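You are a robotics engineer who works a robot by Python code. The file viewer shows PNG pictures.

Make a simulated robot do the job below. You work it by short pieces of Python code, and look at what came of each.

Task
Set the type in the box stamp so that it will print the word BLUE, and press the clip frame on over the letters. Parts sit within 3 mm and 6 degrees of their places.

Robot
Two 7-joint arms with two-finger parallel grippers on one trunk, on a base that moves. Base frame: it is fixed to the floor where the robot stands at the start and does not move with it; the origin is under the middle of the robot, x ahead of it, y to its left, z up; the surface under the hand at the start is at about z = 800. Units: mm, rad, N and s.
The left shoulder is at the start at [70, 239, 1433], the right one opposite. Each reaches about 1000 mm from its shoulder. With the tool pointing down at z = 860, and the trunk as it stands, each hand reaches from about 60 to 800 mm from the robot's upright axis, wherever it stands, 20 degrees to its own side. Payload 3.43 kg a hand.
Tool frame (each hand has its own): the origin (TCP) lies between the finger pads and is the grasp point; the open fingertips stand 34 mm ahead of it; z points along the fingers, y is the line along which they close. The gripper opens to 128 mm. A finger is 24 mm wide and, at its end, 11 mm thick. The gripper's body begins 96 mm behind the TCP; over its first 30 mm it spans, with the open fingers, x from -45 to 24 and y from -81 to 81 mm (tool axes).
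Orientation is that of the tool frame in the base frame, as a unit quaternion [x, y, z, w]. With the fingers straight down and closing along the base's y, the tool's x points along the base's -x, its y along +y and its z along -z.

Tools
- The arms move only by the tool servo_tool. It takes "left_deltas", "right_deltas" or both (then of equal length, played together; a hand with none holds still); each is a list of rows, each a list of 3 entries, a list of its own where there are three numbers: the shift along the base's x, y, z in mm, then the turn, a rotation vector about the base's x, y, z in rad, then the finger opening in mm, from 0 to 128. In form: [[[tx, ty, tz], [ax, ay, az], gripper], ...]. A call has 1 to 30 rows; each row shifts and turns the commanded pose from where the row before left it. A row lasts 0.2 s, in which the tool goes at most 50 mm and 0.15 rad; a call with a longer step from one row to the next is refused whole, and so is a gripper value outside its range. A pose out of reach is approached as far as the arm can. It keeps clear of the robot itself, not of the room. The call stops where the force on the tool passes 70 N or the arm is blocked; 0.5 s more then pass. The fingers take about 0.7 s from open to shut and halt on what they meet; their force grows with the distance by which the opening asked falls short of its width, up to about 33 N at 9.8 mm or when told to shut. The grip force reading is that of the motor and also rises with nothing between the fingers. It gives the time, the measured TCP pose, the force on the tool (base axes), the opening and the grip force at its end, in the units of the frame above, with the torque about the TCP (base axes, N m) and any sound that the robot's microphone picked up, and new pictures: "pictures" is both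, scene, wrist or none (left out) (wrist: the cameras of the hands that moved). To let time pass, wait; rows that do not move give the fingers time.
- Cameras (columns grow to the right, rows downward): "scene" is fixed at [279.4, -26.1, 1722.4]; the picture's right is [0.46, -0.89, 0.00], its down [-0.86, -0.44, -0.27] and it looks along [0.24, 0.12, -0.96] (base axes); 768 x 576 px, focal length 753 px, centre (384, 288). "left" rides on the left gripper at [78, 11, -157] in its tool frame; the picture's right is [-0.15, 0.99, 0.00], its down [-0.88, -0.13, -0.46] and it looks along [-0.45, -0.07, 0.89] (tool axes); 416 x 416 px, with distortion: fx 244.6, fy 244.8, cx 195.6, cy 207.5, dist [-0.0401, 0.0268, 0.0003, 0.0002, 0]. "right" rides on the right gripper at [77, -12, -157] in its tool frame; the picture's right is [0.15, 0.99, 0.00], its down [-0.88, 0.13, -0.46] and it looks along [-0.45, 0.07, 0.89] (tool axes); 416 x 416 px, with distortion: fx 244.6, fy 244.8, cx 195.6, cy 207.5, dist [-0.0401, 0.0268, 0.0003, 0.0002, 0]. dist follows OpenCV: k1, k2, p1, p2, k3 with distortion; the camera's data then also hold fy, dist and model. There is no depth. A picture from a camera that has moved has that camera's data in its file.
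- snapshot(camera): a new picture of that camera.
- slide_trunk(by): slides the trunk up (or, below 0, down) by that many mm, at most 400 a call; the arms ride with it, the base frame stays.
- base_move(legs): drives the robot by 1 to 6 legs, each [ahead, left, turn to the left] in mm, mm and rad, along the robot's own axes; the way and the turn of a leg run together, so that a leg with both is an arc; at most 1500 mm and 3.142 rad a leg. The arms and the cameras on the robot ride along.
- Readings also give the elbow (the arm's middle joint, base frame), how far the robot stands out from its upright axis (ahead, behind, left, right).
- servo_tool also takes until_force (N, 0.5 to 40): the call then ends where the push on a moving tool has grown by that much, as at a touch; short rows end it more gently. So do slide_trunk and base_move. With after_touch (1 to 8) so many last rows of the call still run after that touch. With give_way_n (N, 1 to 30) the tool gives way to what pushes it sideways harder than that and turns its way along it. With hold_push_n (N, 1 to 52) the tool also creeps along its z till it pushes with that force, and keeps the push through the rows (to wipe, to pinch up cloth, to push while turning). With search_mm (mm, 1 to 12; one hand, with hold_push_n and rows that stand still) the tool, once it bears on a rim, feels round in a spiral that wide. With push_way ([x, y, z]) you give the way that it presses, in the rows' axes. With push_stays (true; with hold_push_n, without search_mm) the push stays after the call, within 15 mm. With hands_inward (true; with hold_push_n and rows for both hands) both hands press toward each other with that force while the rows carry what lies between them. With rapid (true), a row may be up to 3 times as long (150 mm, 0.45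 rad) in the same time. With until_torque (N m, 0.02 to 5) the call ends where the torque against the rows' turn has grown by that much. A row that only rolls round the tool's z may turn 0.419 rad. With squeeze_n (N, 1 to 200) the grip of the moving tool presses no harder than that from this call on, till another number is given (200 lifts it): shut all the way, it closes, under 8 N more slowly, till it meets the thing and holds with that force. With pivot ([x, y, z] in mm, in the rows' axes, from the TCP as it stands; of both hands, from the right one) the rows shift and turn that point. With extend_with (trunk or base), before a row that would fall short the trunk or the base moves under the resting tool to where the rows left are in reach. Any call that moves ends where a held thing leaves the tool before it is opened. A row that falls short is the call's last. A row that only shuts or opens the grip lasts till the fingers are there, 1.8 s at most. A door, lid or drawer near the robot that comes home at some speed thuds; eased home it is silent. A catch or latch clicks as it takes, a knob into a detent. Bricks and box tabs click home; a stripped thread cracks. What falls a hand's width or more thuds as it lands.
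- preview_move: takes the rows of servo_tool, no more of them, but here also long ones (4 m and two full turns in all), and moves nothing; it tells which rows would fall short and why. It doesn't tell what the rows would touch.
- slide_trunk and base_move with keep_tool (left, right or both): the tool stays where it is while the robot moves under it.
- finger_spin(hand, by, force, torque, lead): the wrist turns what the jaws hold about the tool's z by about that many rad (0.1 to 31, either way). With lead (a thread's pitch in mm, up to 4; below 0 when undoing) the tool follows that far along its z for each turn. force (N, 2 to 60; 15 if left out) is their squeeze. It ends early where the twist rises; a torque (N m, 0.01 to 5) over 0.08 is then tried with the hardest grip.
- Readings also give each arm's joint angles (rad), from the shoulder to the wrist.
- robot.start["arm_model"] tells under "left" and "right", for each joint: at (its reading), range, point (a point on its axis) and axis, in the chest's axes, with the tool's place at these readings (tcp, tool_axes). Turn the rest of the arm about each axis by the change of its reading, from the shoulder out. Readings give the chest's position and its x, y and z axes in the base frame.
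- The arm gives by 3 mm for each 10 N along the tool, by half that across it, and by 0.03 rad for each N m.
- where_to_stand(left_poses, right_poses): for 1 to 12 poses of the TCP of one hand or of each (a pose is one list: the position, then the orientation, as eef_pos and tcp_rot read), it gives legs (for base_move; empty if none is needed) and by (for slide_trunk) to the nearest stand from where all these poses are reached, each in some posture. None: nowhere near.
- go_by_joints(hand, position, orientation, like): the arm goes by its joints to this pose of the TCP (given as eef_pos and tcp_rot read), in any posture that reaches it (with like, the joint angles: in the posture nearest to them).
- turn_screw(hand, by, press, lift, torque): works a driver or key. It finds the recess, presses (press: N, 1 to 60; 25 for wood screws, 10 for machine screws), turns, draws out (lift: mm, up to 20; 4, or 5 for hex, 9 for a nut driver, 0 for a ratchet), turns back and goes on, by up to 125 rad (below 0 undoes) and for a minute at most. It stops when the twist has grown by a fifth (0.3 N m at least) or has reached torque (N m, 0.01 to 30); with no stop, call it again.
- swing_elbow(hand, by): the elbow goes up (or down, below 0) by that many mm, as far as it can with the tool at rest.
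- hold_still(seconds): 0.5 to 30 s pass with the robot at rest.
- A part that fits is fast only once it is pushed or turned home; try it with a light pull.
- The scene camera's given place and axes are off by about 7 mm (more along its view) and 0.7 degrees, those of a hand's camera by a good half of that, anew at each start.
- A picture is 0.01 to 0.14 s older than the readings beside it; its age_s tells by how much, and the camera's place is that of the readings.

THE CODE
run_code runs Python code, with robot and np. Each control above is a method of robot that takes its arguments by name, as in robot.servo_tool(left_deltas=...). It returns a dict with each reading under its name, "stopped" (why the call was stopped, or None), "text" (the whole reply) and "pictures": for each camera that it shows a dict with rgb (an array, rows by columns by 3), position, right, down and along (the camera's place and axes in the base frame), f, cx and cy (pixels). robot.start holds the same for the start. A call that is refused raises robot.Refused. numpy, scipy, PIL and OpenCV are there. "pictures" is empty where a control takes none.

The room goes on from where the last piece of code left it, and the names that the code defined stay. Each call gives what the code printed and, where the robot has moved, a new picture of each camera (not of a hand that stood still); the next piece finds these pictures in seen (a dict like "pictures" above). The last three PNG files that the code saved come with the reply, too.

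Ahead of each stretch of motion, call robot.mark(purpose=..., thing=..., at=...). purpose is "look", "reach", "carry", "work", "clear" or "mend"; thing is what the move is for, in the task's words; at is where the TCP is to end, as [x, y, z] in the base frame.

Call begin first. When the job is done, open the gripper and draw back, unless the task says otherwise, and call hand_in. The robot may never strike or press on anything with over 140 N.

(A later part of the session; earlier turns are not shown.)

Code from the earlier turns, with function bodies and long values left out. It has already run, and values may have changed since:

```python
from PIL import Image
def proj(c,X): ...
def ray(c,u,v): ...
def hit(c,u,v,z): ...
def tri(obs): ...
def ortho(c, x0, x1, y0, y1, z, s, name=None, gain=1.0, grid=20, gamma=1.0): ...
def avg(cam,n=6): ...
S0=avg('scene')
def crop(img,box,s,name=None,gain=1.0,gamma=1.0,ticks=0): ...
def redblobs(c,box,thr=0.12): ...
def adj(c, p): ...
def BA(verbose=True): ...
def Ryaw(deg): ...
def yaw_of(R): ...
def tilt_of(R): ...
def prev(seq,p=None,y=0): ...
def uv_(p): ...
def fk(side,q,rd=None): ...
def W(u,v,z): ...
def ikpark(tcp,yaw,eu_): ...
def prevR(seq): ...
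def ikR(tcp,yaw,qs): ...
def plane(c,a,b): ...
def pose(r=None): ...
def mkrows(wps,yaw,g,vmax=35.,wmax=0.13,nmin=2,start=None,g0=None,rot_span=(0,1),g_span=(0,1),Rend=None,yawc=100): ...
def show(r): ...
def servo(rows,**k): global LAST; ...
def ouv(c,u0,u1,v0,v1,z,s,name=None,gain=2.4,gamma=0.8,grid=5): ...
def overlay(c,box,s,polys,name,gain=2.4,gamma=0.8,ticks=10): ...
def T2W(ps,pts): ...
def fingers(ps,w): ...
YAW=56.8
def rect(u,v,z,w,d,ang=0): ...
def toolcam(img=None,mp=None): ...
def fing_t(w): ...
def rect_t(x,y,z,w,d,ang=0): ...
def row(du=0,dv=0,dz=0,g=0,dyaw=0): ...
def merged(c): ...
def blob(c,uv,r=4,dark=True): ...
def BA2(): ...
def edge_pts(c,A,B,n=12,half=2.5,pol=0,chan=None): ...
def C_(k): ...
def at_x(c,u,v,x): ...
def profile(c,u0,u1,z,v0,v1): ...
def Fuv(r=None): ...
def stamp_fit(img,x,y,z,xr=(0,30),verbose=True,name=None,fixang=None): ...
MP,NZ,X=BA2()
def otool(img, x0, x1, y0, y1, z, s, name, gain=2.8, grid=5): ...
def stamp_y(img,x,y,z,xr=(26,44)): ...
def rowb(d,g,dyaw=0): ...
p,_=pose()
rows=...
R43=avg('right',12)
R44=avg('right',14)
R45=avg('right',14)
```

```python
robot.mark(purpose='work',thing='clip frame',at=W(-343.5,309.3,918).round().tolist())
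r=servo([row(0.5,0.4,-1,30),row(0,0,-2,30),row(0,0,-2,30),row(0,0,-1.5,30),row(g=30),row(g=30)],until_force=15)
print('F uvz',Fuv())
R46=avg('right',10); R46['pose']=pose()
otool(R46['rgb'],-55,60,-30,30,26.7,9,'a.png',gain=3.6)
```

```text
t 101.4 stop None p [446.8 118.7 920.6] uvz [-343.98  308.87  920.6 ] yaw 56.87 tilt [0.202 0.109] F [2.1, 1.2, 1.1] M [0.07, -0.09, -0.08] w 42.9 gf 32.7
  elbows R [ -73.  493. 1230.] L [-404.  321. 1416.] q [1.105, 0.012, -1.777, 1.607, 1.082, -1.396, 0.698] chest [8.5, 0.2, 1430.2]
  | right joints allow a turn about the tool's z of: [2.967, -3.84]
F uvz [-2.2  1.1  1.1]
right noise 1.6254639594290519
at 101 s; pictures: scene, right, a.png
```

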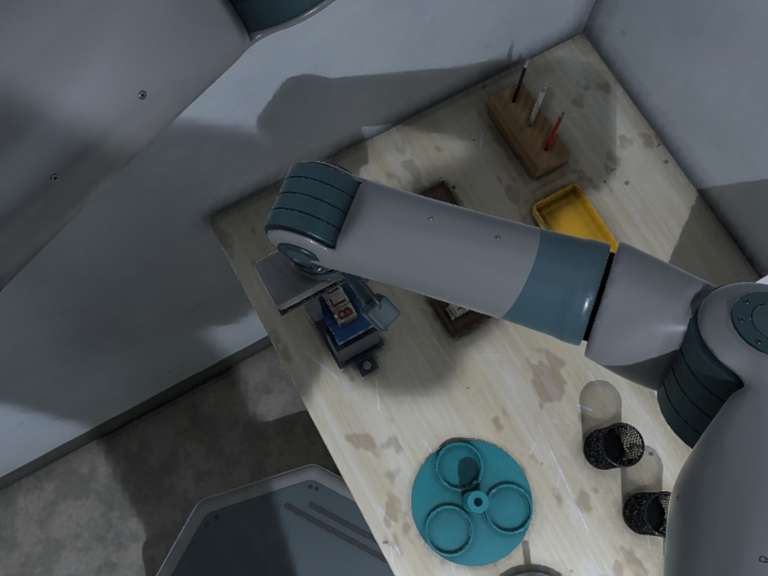

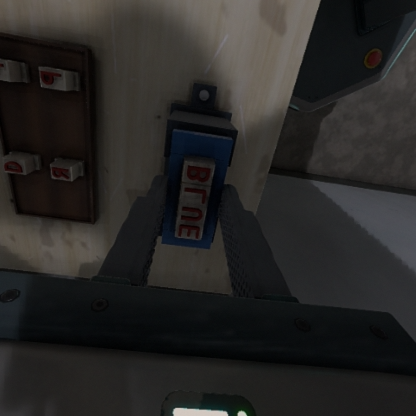

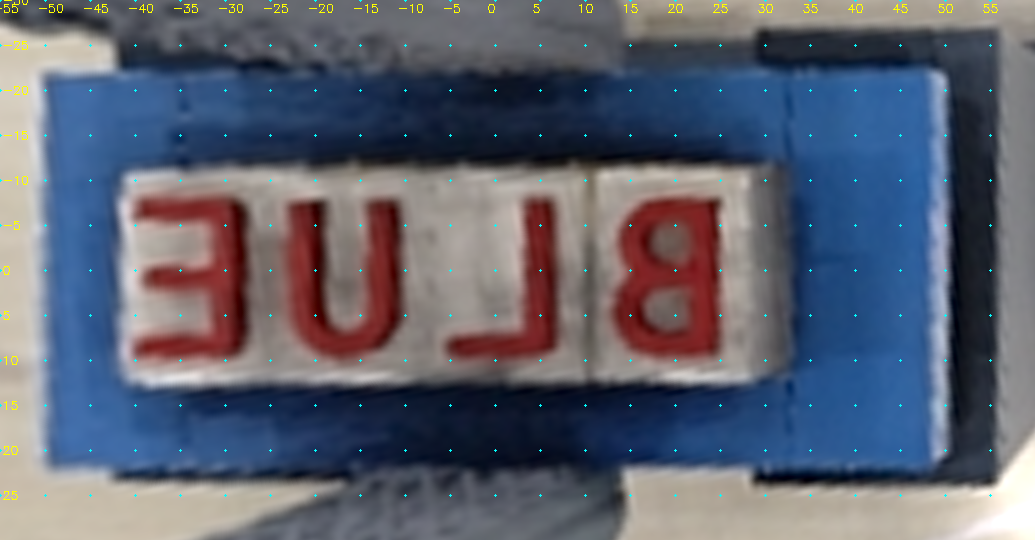

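```python
r=servo([row(-0.3,0.1,-1.5,30)]+[row(0,0,-1.5,30)]*4+[row(g=30)]*3)
print('F uvz',Fuv())
R47=avg('right',10); R47['pose']=pose()
otool(R47['rgb'],-55,60,-30,30,26.7,9,'a.png',gain=3.6)
```

```text
t 103.1 stop None p [446.2 119.  915.8] uvz [-343.9  308.2  915.8] yaw 56.72 tilt [0. 0.] F [3.7, -1.3, 7.9] M [-0.08, -0.01, -0.05] w 42.9 gf 32.7
  elbows R [ -72.  494. 1231.] L [-404.  321. 1416.] q [1.1, 0.007, -1.778, 1.595, 1.079, -1.395, 0.693] chest [8.1, -0.2, 1430.2]
  | right joints allow a turn about the tool's z of: [2.967, -3.84]
  | heard: snap
F uvz [-0.9  3.8  7.9]
right noise 2.17343558181886
at 103 s; pictures: scene, right, a.png
```

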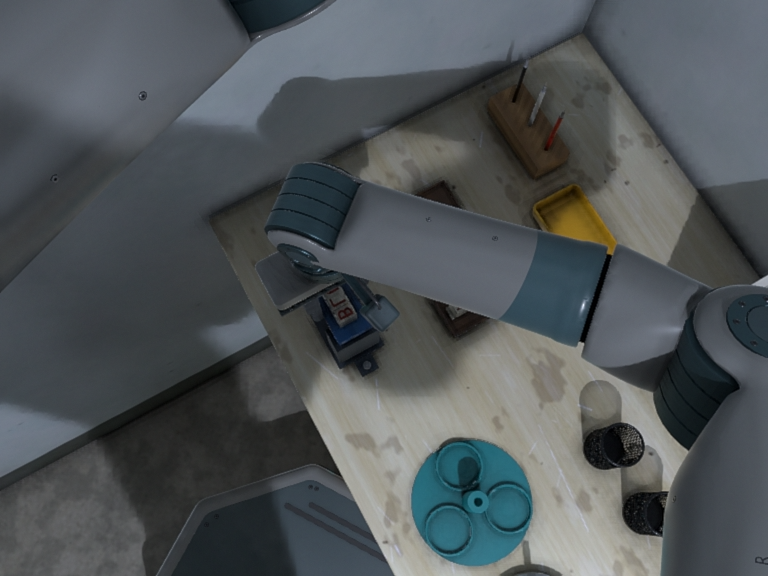

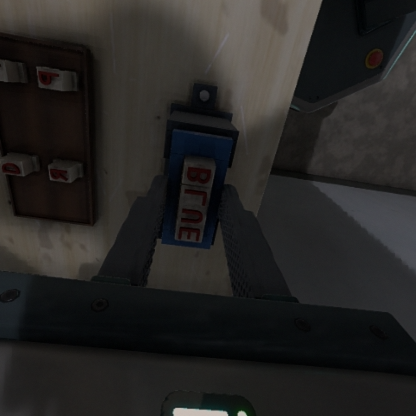

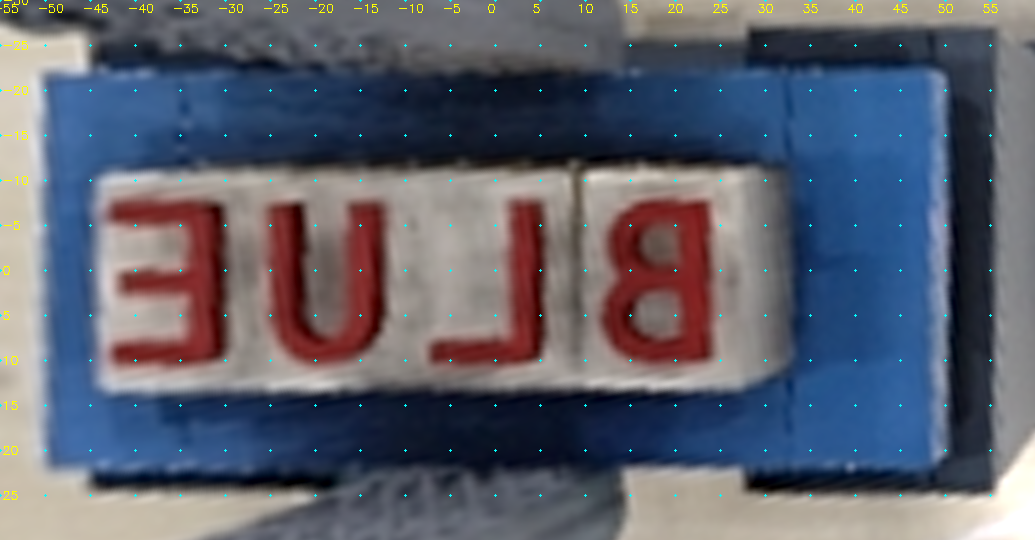

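```python
r=servo([row(0,0.4,-1.8,30),row(0,0,-1.8,30)]+[row(g=30)]*2)
print('F uvz',Fuv())
R48=avg('right',10); R48['pose']=pose()
otool(R48['rgb'],-55,60,-30,30,26.7,9,'a.png',gain=3.6)
```

```text
t 104.0 stop None p [446.3 119.  915.8] uvz [-343.95  308.29  915.8 ] yaw 56.72 tilt [0. 0.] F [0.4, -3.6, 17.0] M [-0.11, -0.02, -0.1] w 42.9 gf 33.4
  elbows R [ -69.  491. 1227.] L [-406.  324. 1414.] q [1.098, 0.005, -1.778, 1.588, 1.082, -1.393, 0.688] chest [5.1, -1.3, 1429.6]
  | right joints allow a turn about the tool's z of: [2.967, -3.84]
F uvz [ 2.8  2.3 17. ]
right noise 2.1093490597146127
at 104 s; pictures: scene, a.png
```

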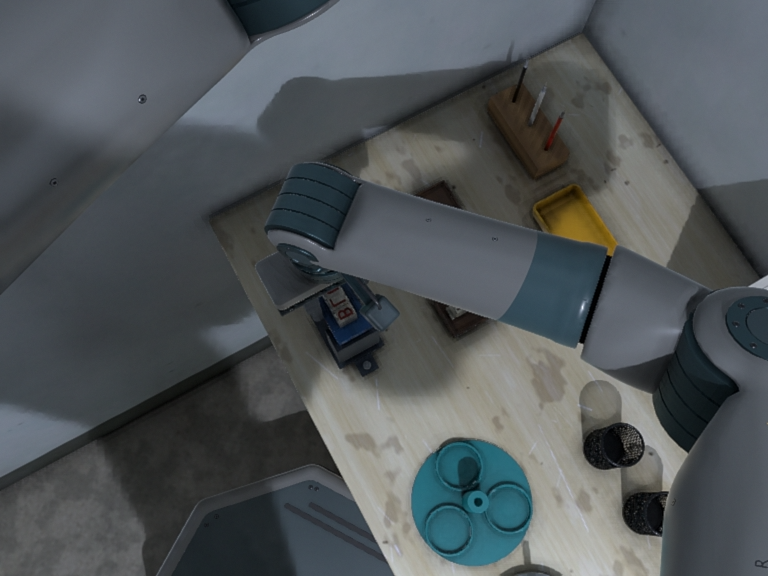

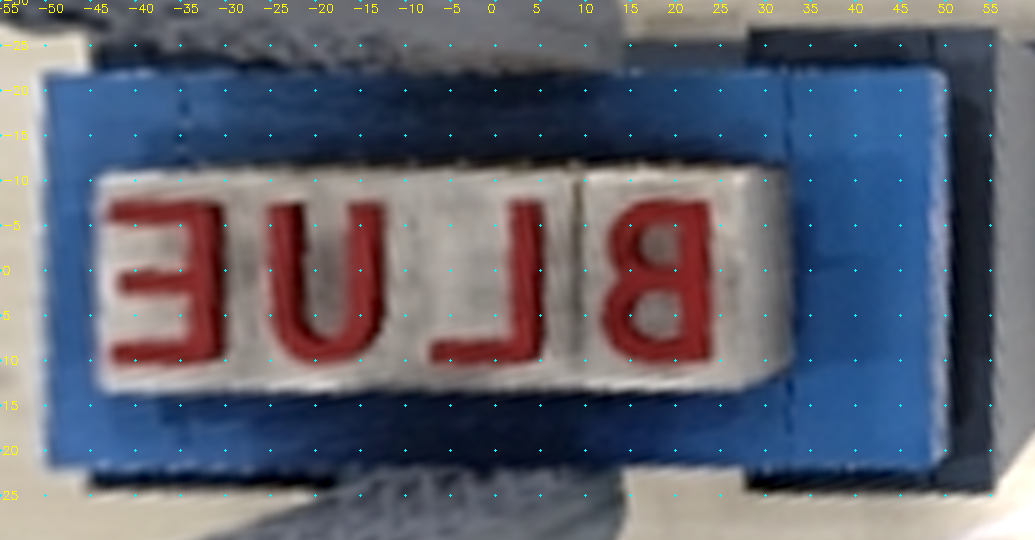

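```python
p,R=pose()
end=W(-265,400,1005)
robot.mark(purpose='clear',thing='clip frame',at=end.round().tolist())
rows=[row(0.3,0.3,4.5,30),row(g=60),row(0,0,12,62),row(0,0,25,66)]
rows+=mkrows([W(-330,322,982),end],YAW,110,start=(p+[0,0,37],R),g0=66)
print(len(rows),robot.preview_move(right_deltas=rows)['text'])
r=servo(rows)
R49=avg('right',12); R49['pose']=pose(); S2=avg('scene',4)
c49=adj(merged(R49),MP['right'])
ouv(adj(S2,MP['scene']),-410,-255,265,355,906.8,7,'a.png',gain=2.2,grid=0)
q=proj(c49,W(-343.8,309.5,890)).astype(int); print(q)
crop(R49['rgb'],(max(q[0]-60,0),max(q[1]-75,0),min(q[0]+60,416),q[1]+60),7,'b.png',gain=3,gamma=0.8)
a=np.hstack([crop(S0['rgb'],(270,20,700,460),1.3,gain=1.5),crop(S2['rgb'],(270,20,700,460),1.3,gain=1.5)]); Image.fromarray(a).save('c.png')
```

```text
9 every row is in reach
t 106.7 stop None p [ 480.1    3.1 1003.6] uvz [-265.48  400.03 1003.6 ] yaw 56.87 tilt [-0.101 -0.055] F [-0.6, 0.6, 0.1] M [-0.01, -0.03, -0.01] w 109.7 gf 0.0
  elbows R [  22.  572. 1293.] L [-402.  324. 1413.] q [1.246, 0.29, -1.709, 1.887, 1.197, -1.457, 0.651] chest [7.3, 0.5, 1429.8]
  | right joints allow a turn about the tool's z of: [2.618, -3.665]
right noise 3.4408106442514117
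scene noise 0.616811171530737
[252 232]
at 107 s; pictures: scene, right, a.png, b.png, c.png
```

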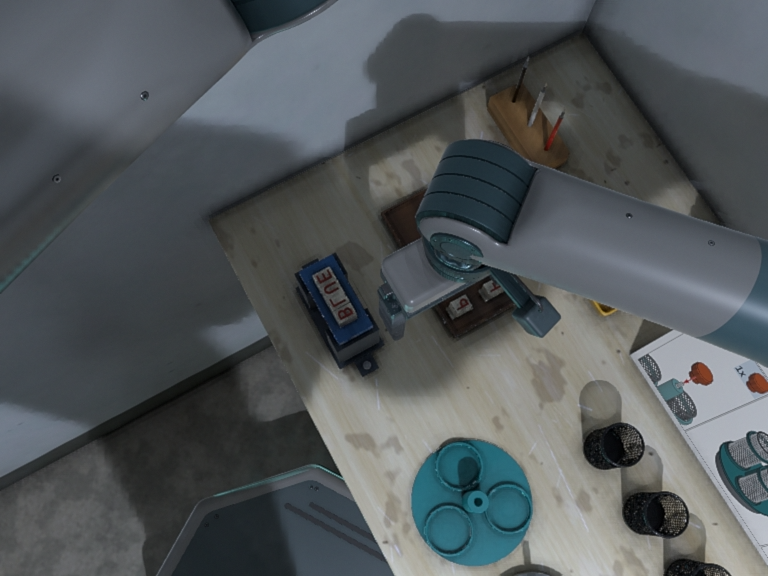

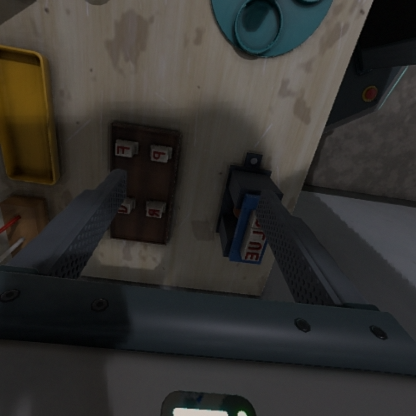

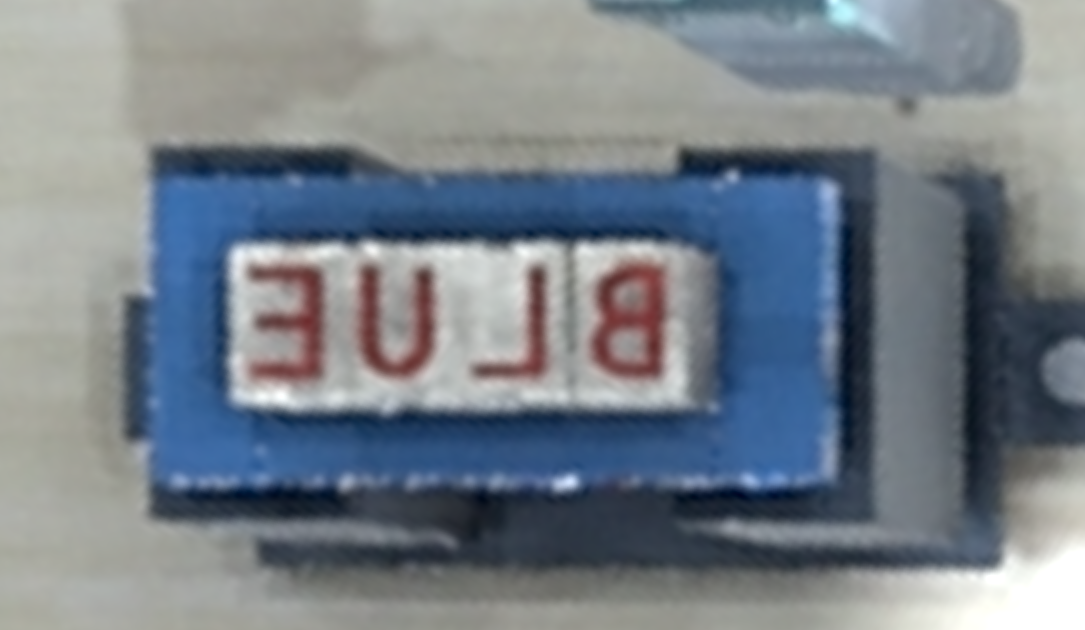

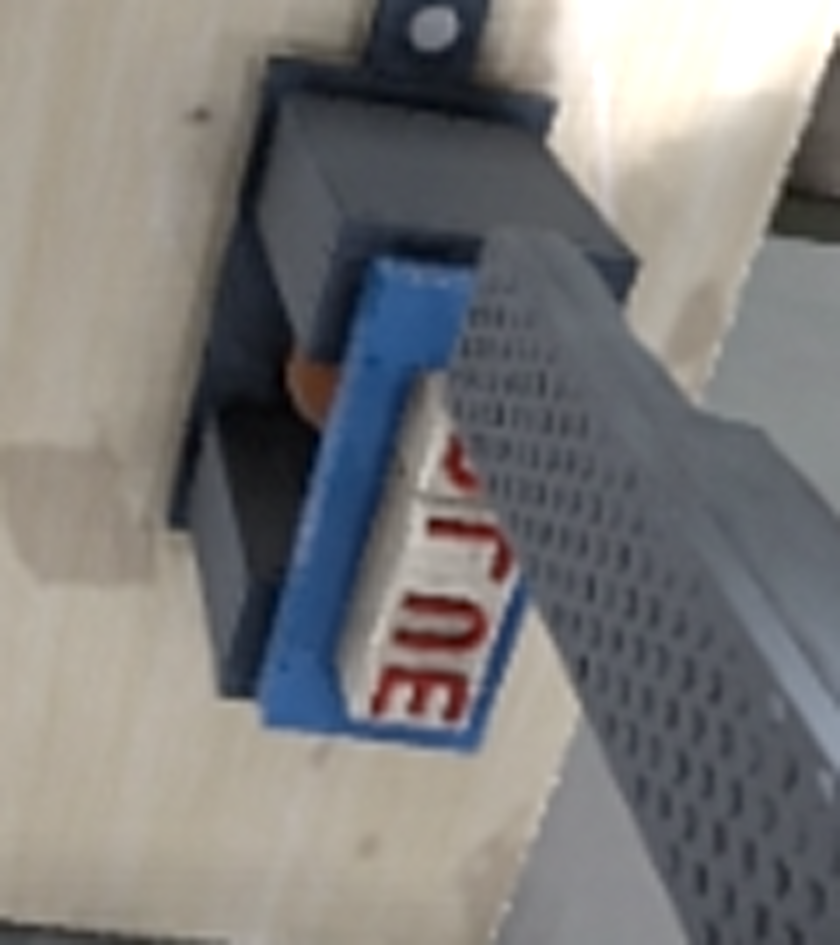

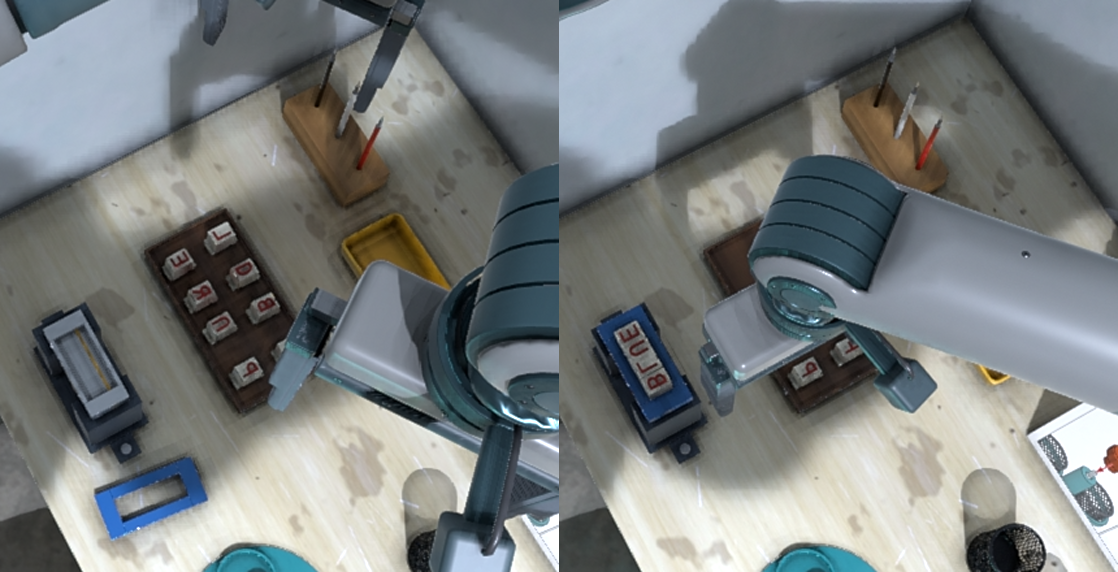

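Request:
hand_in()

```text
Handed in.
```

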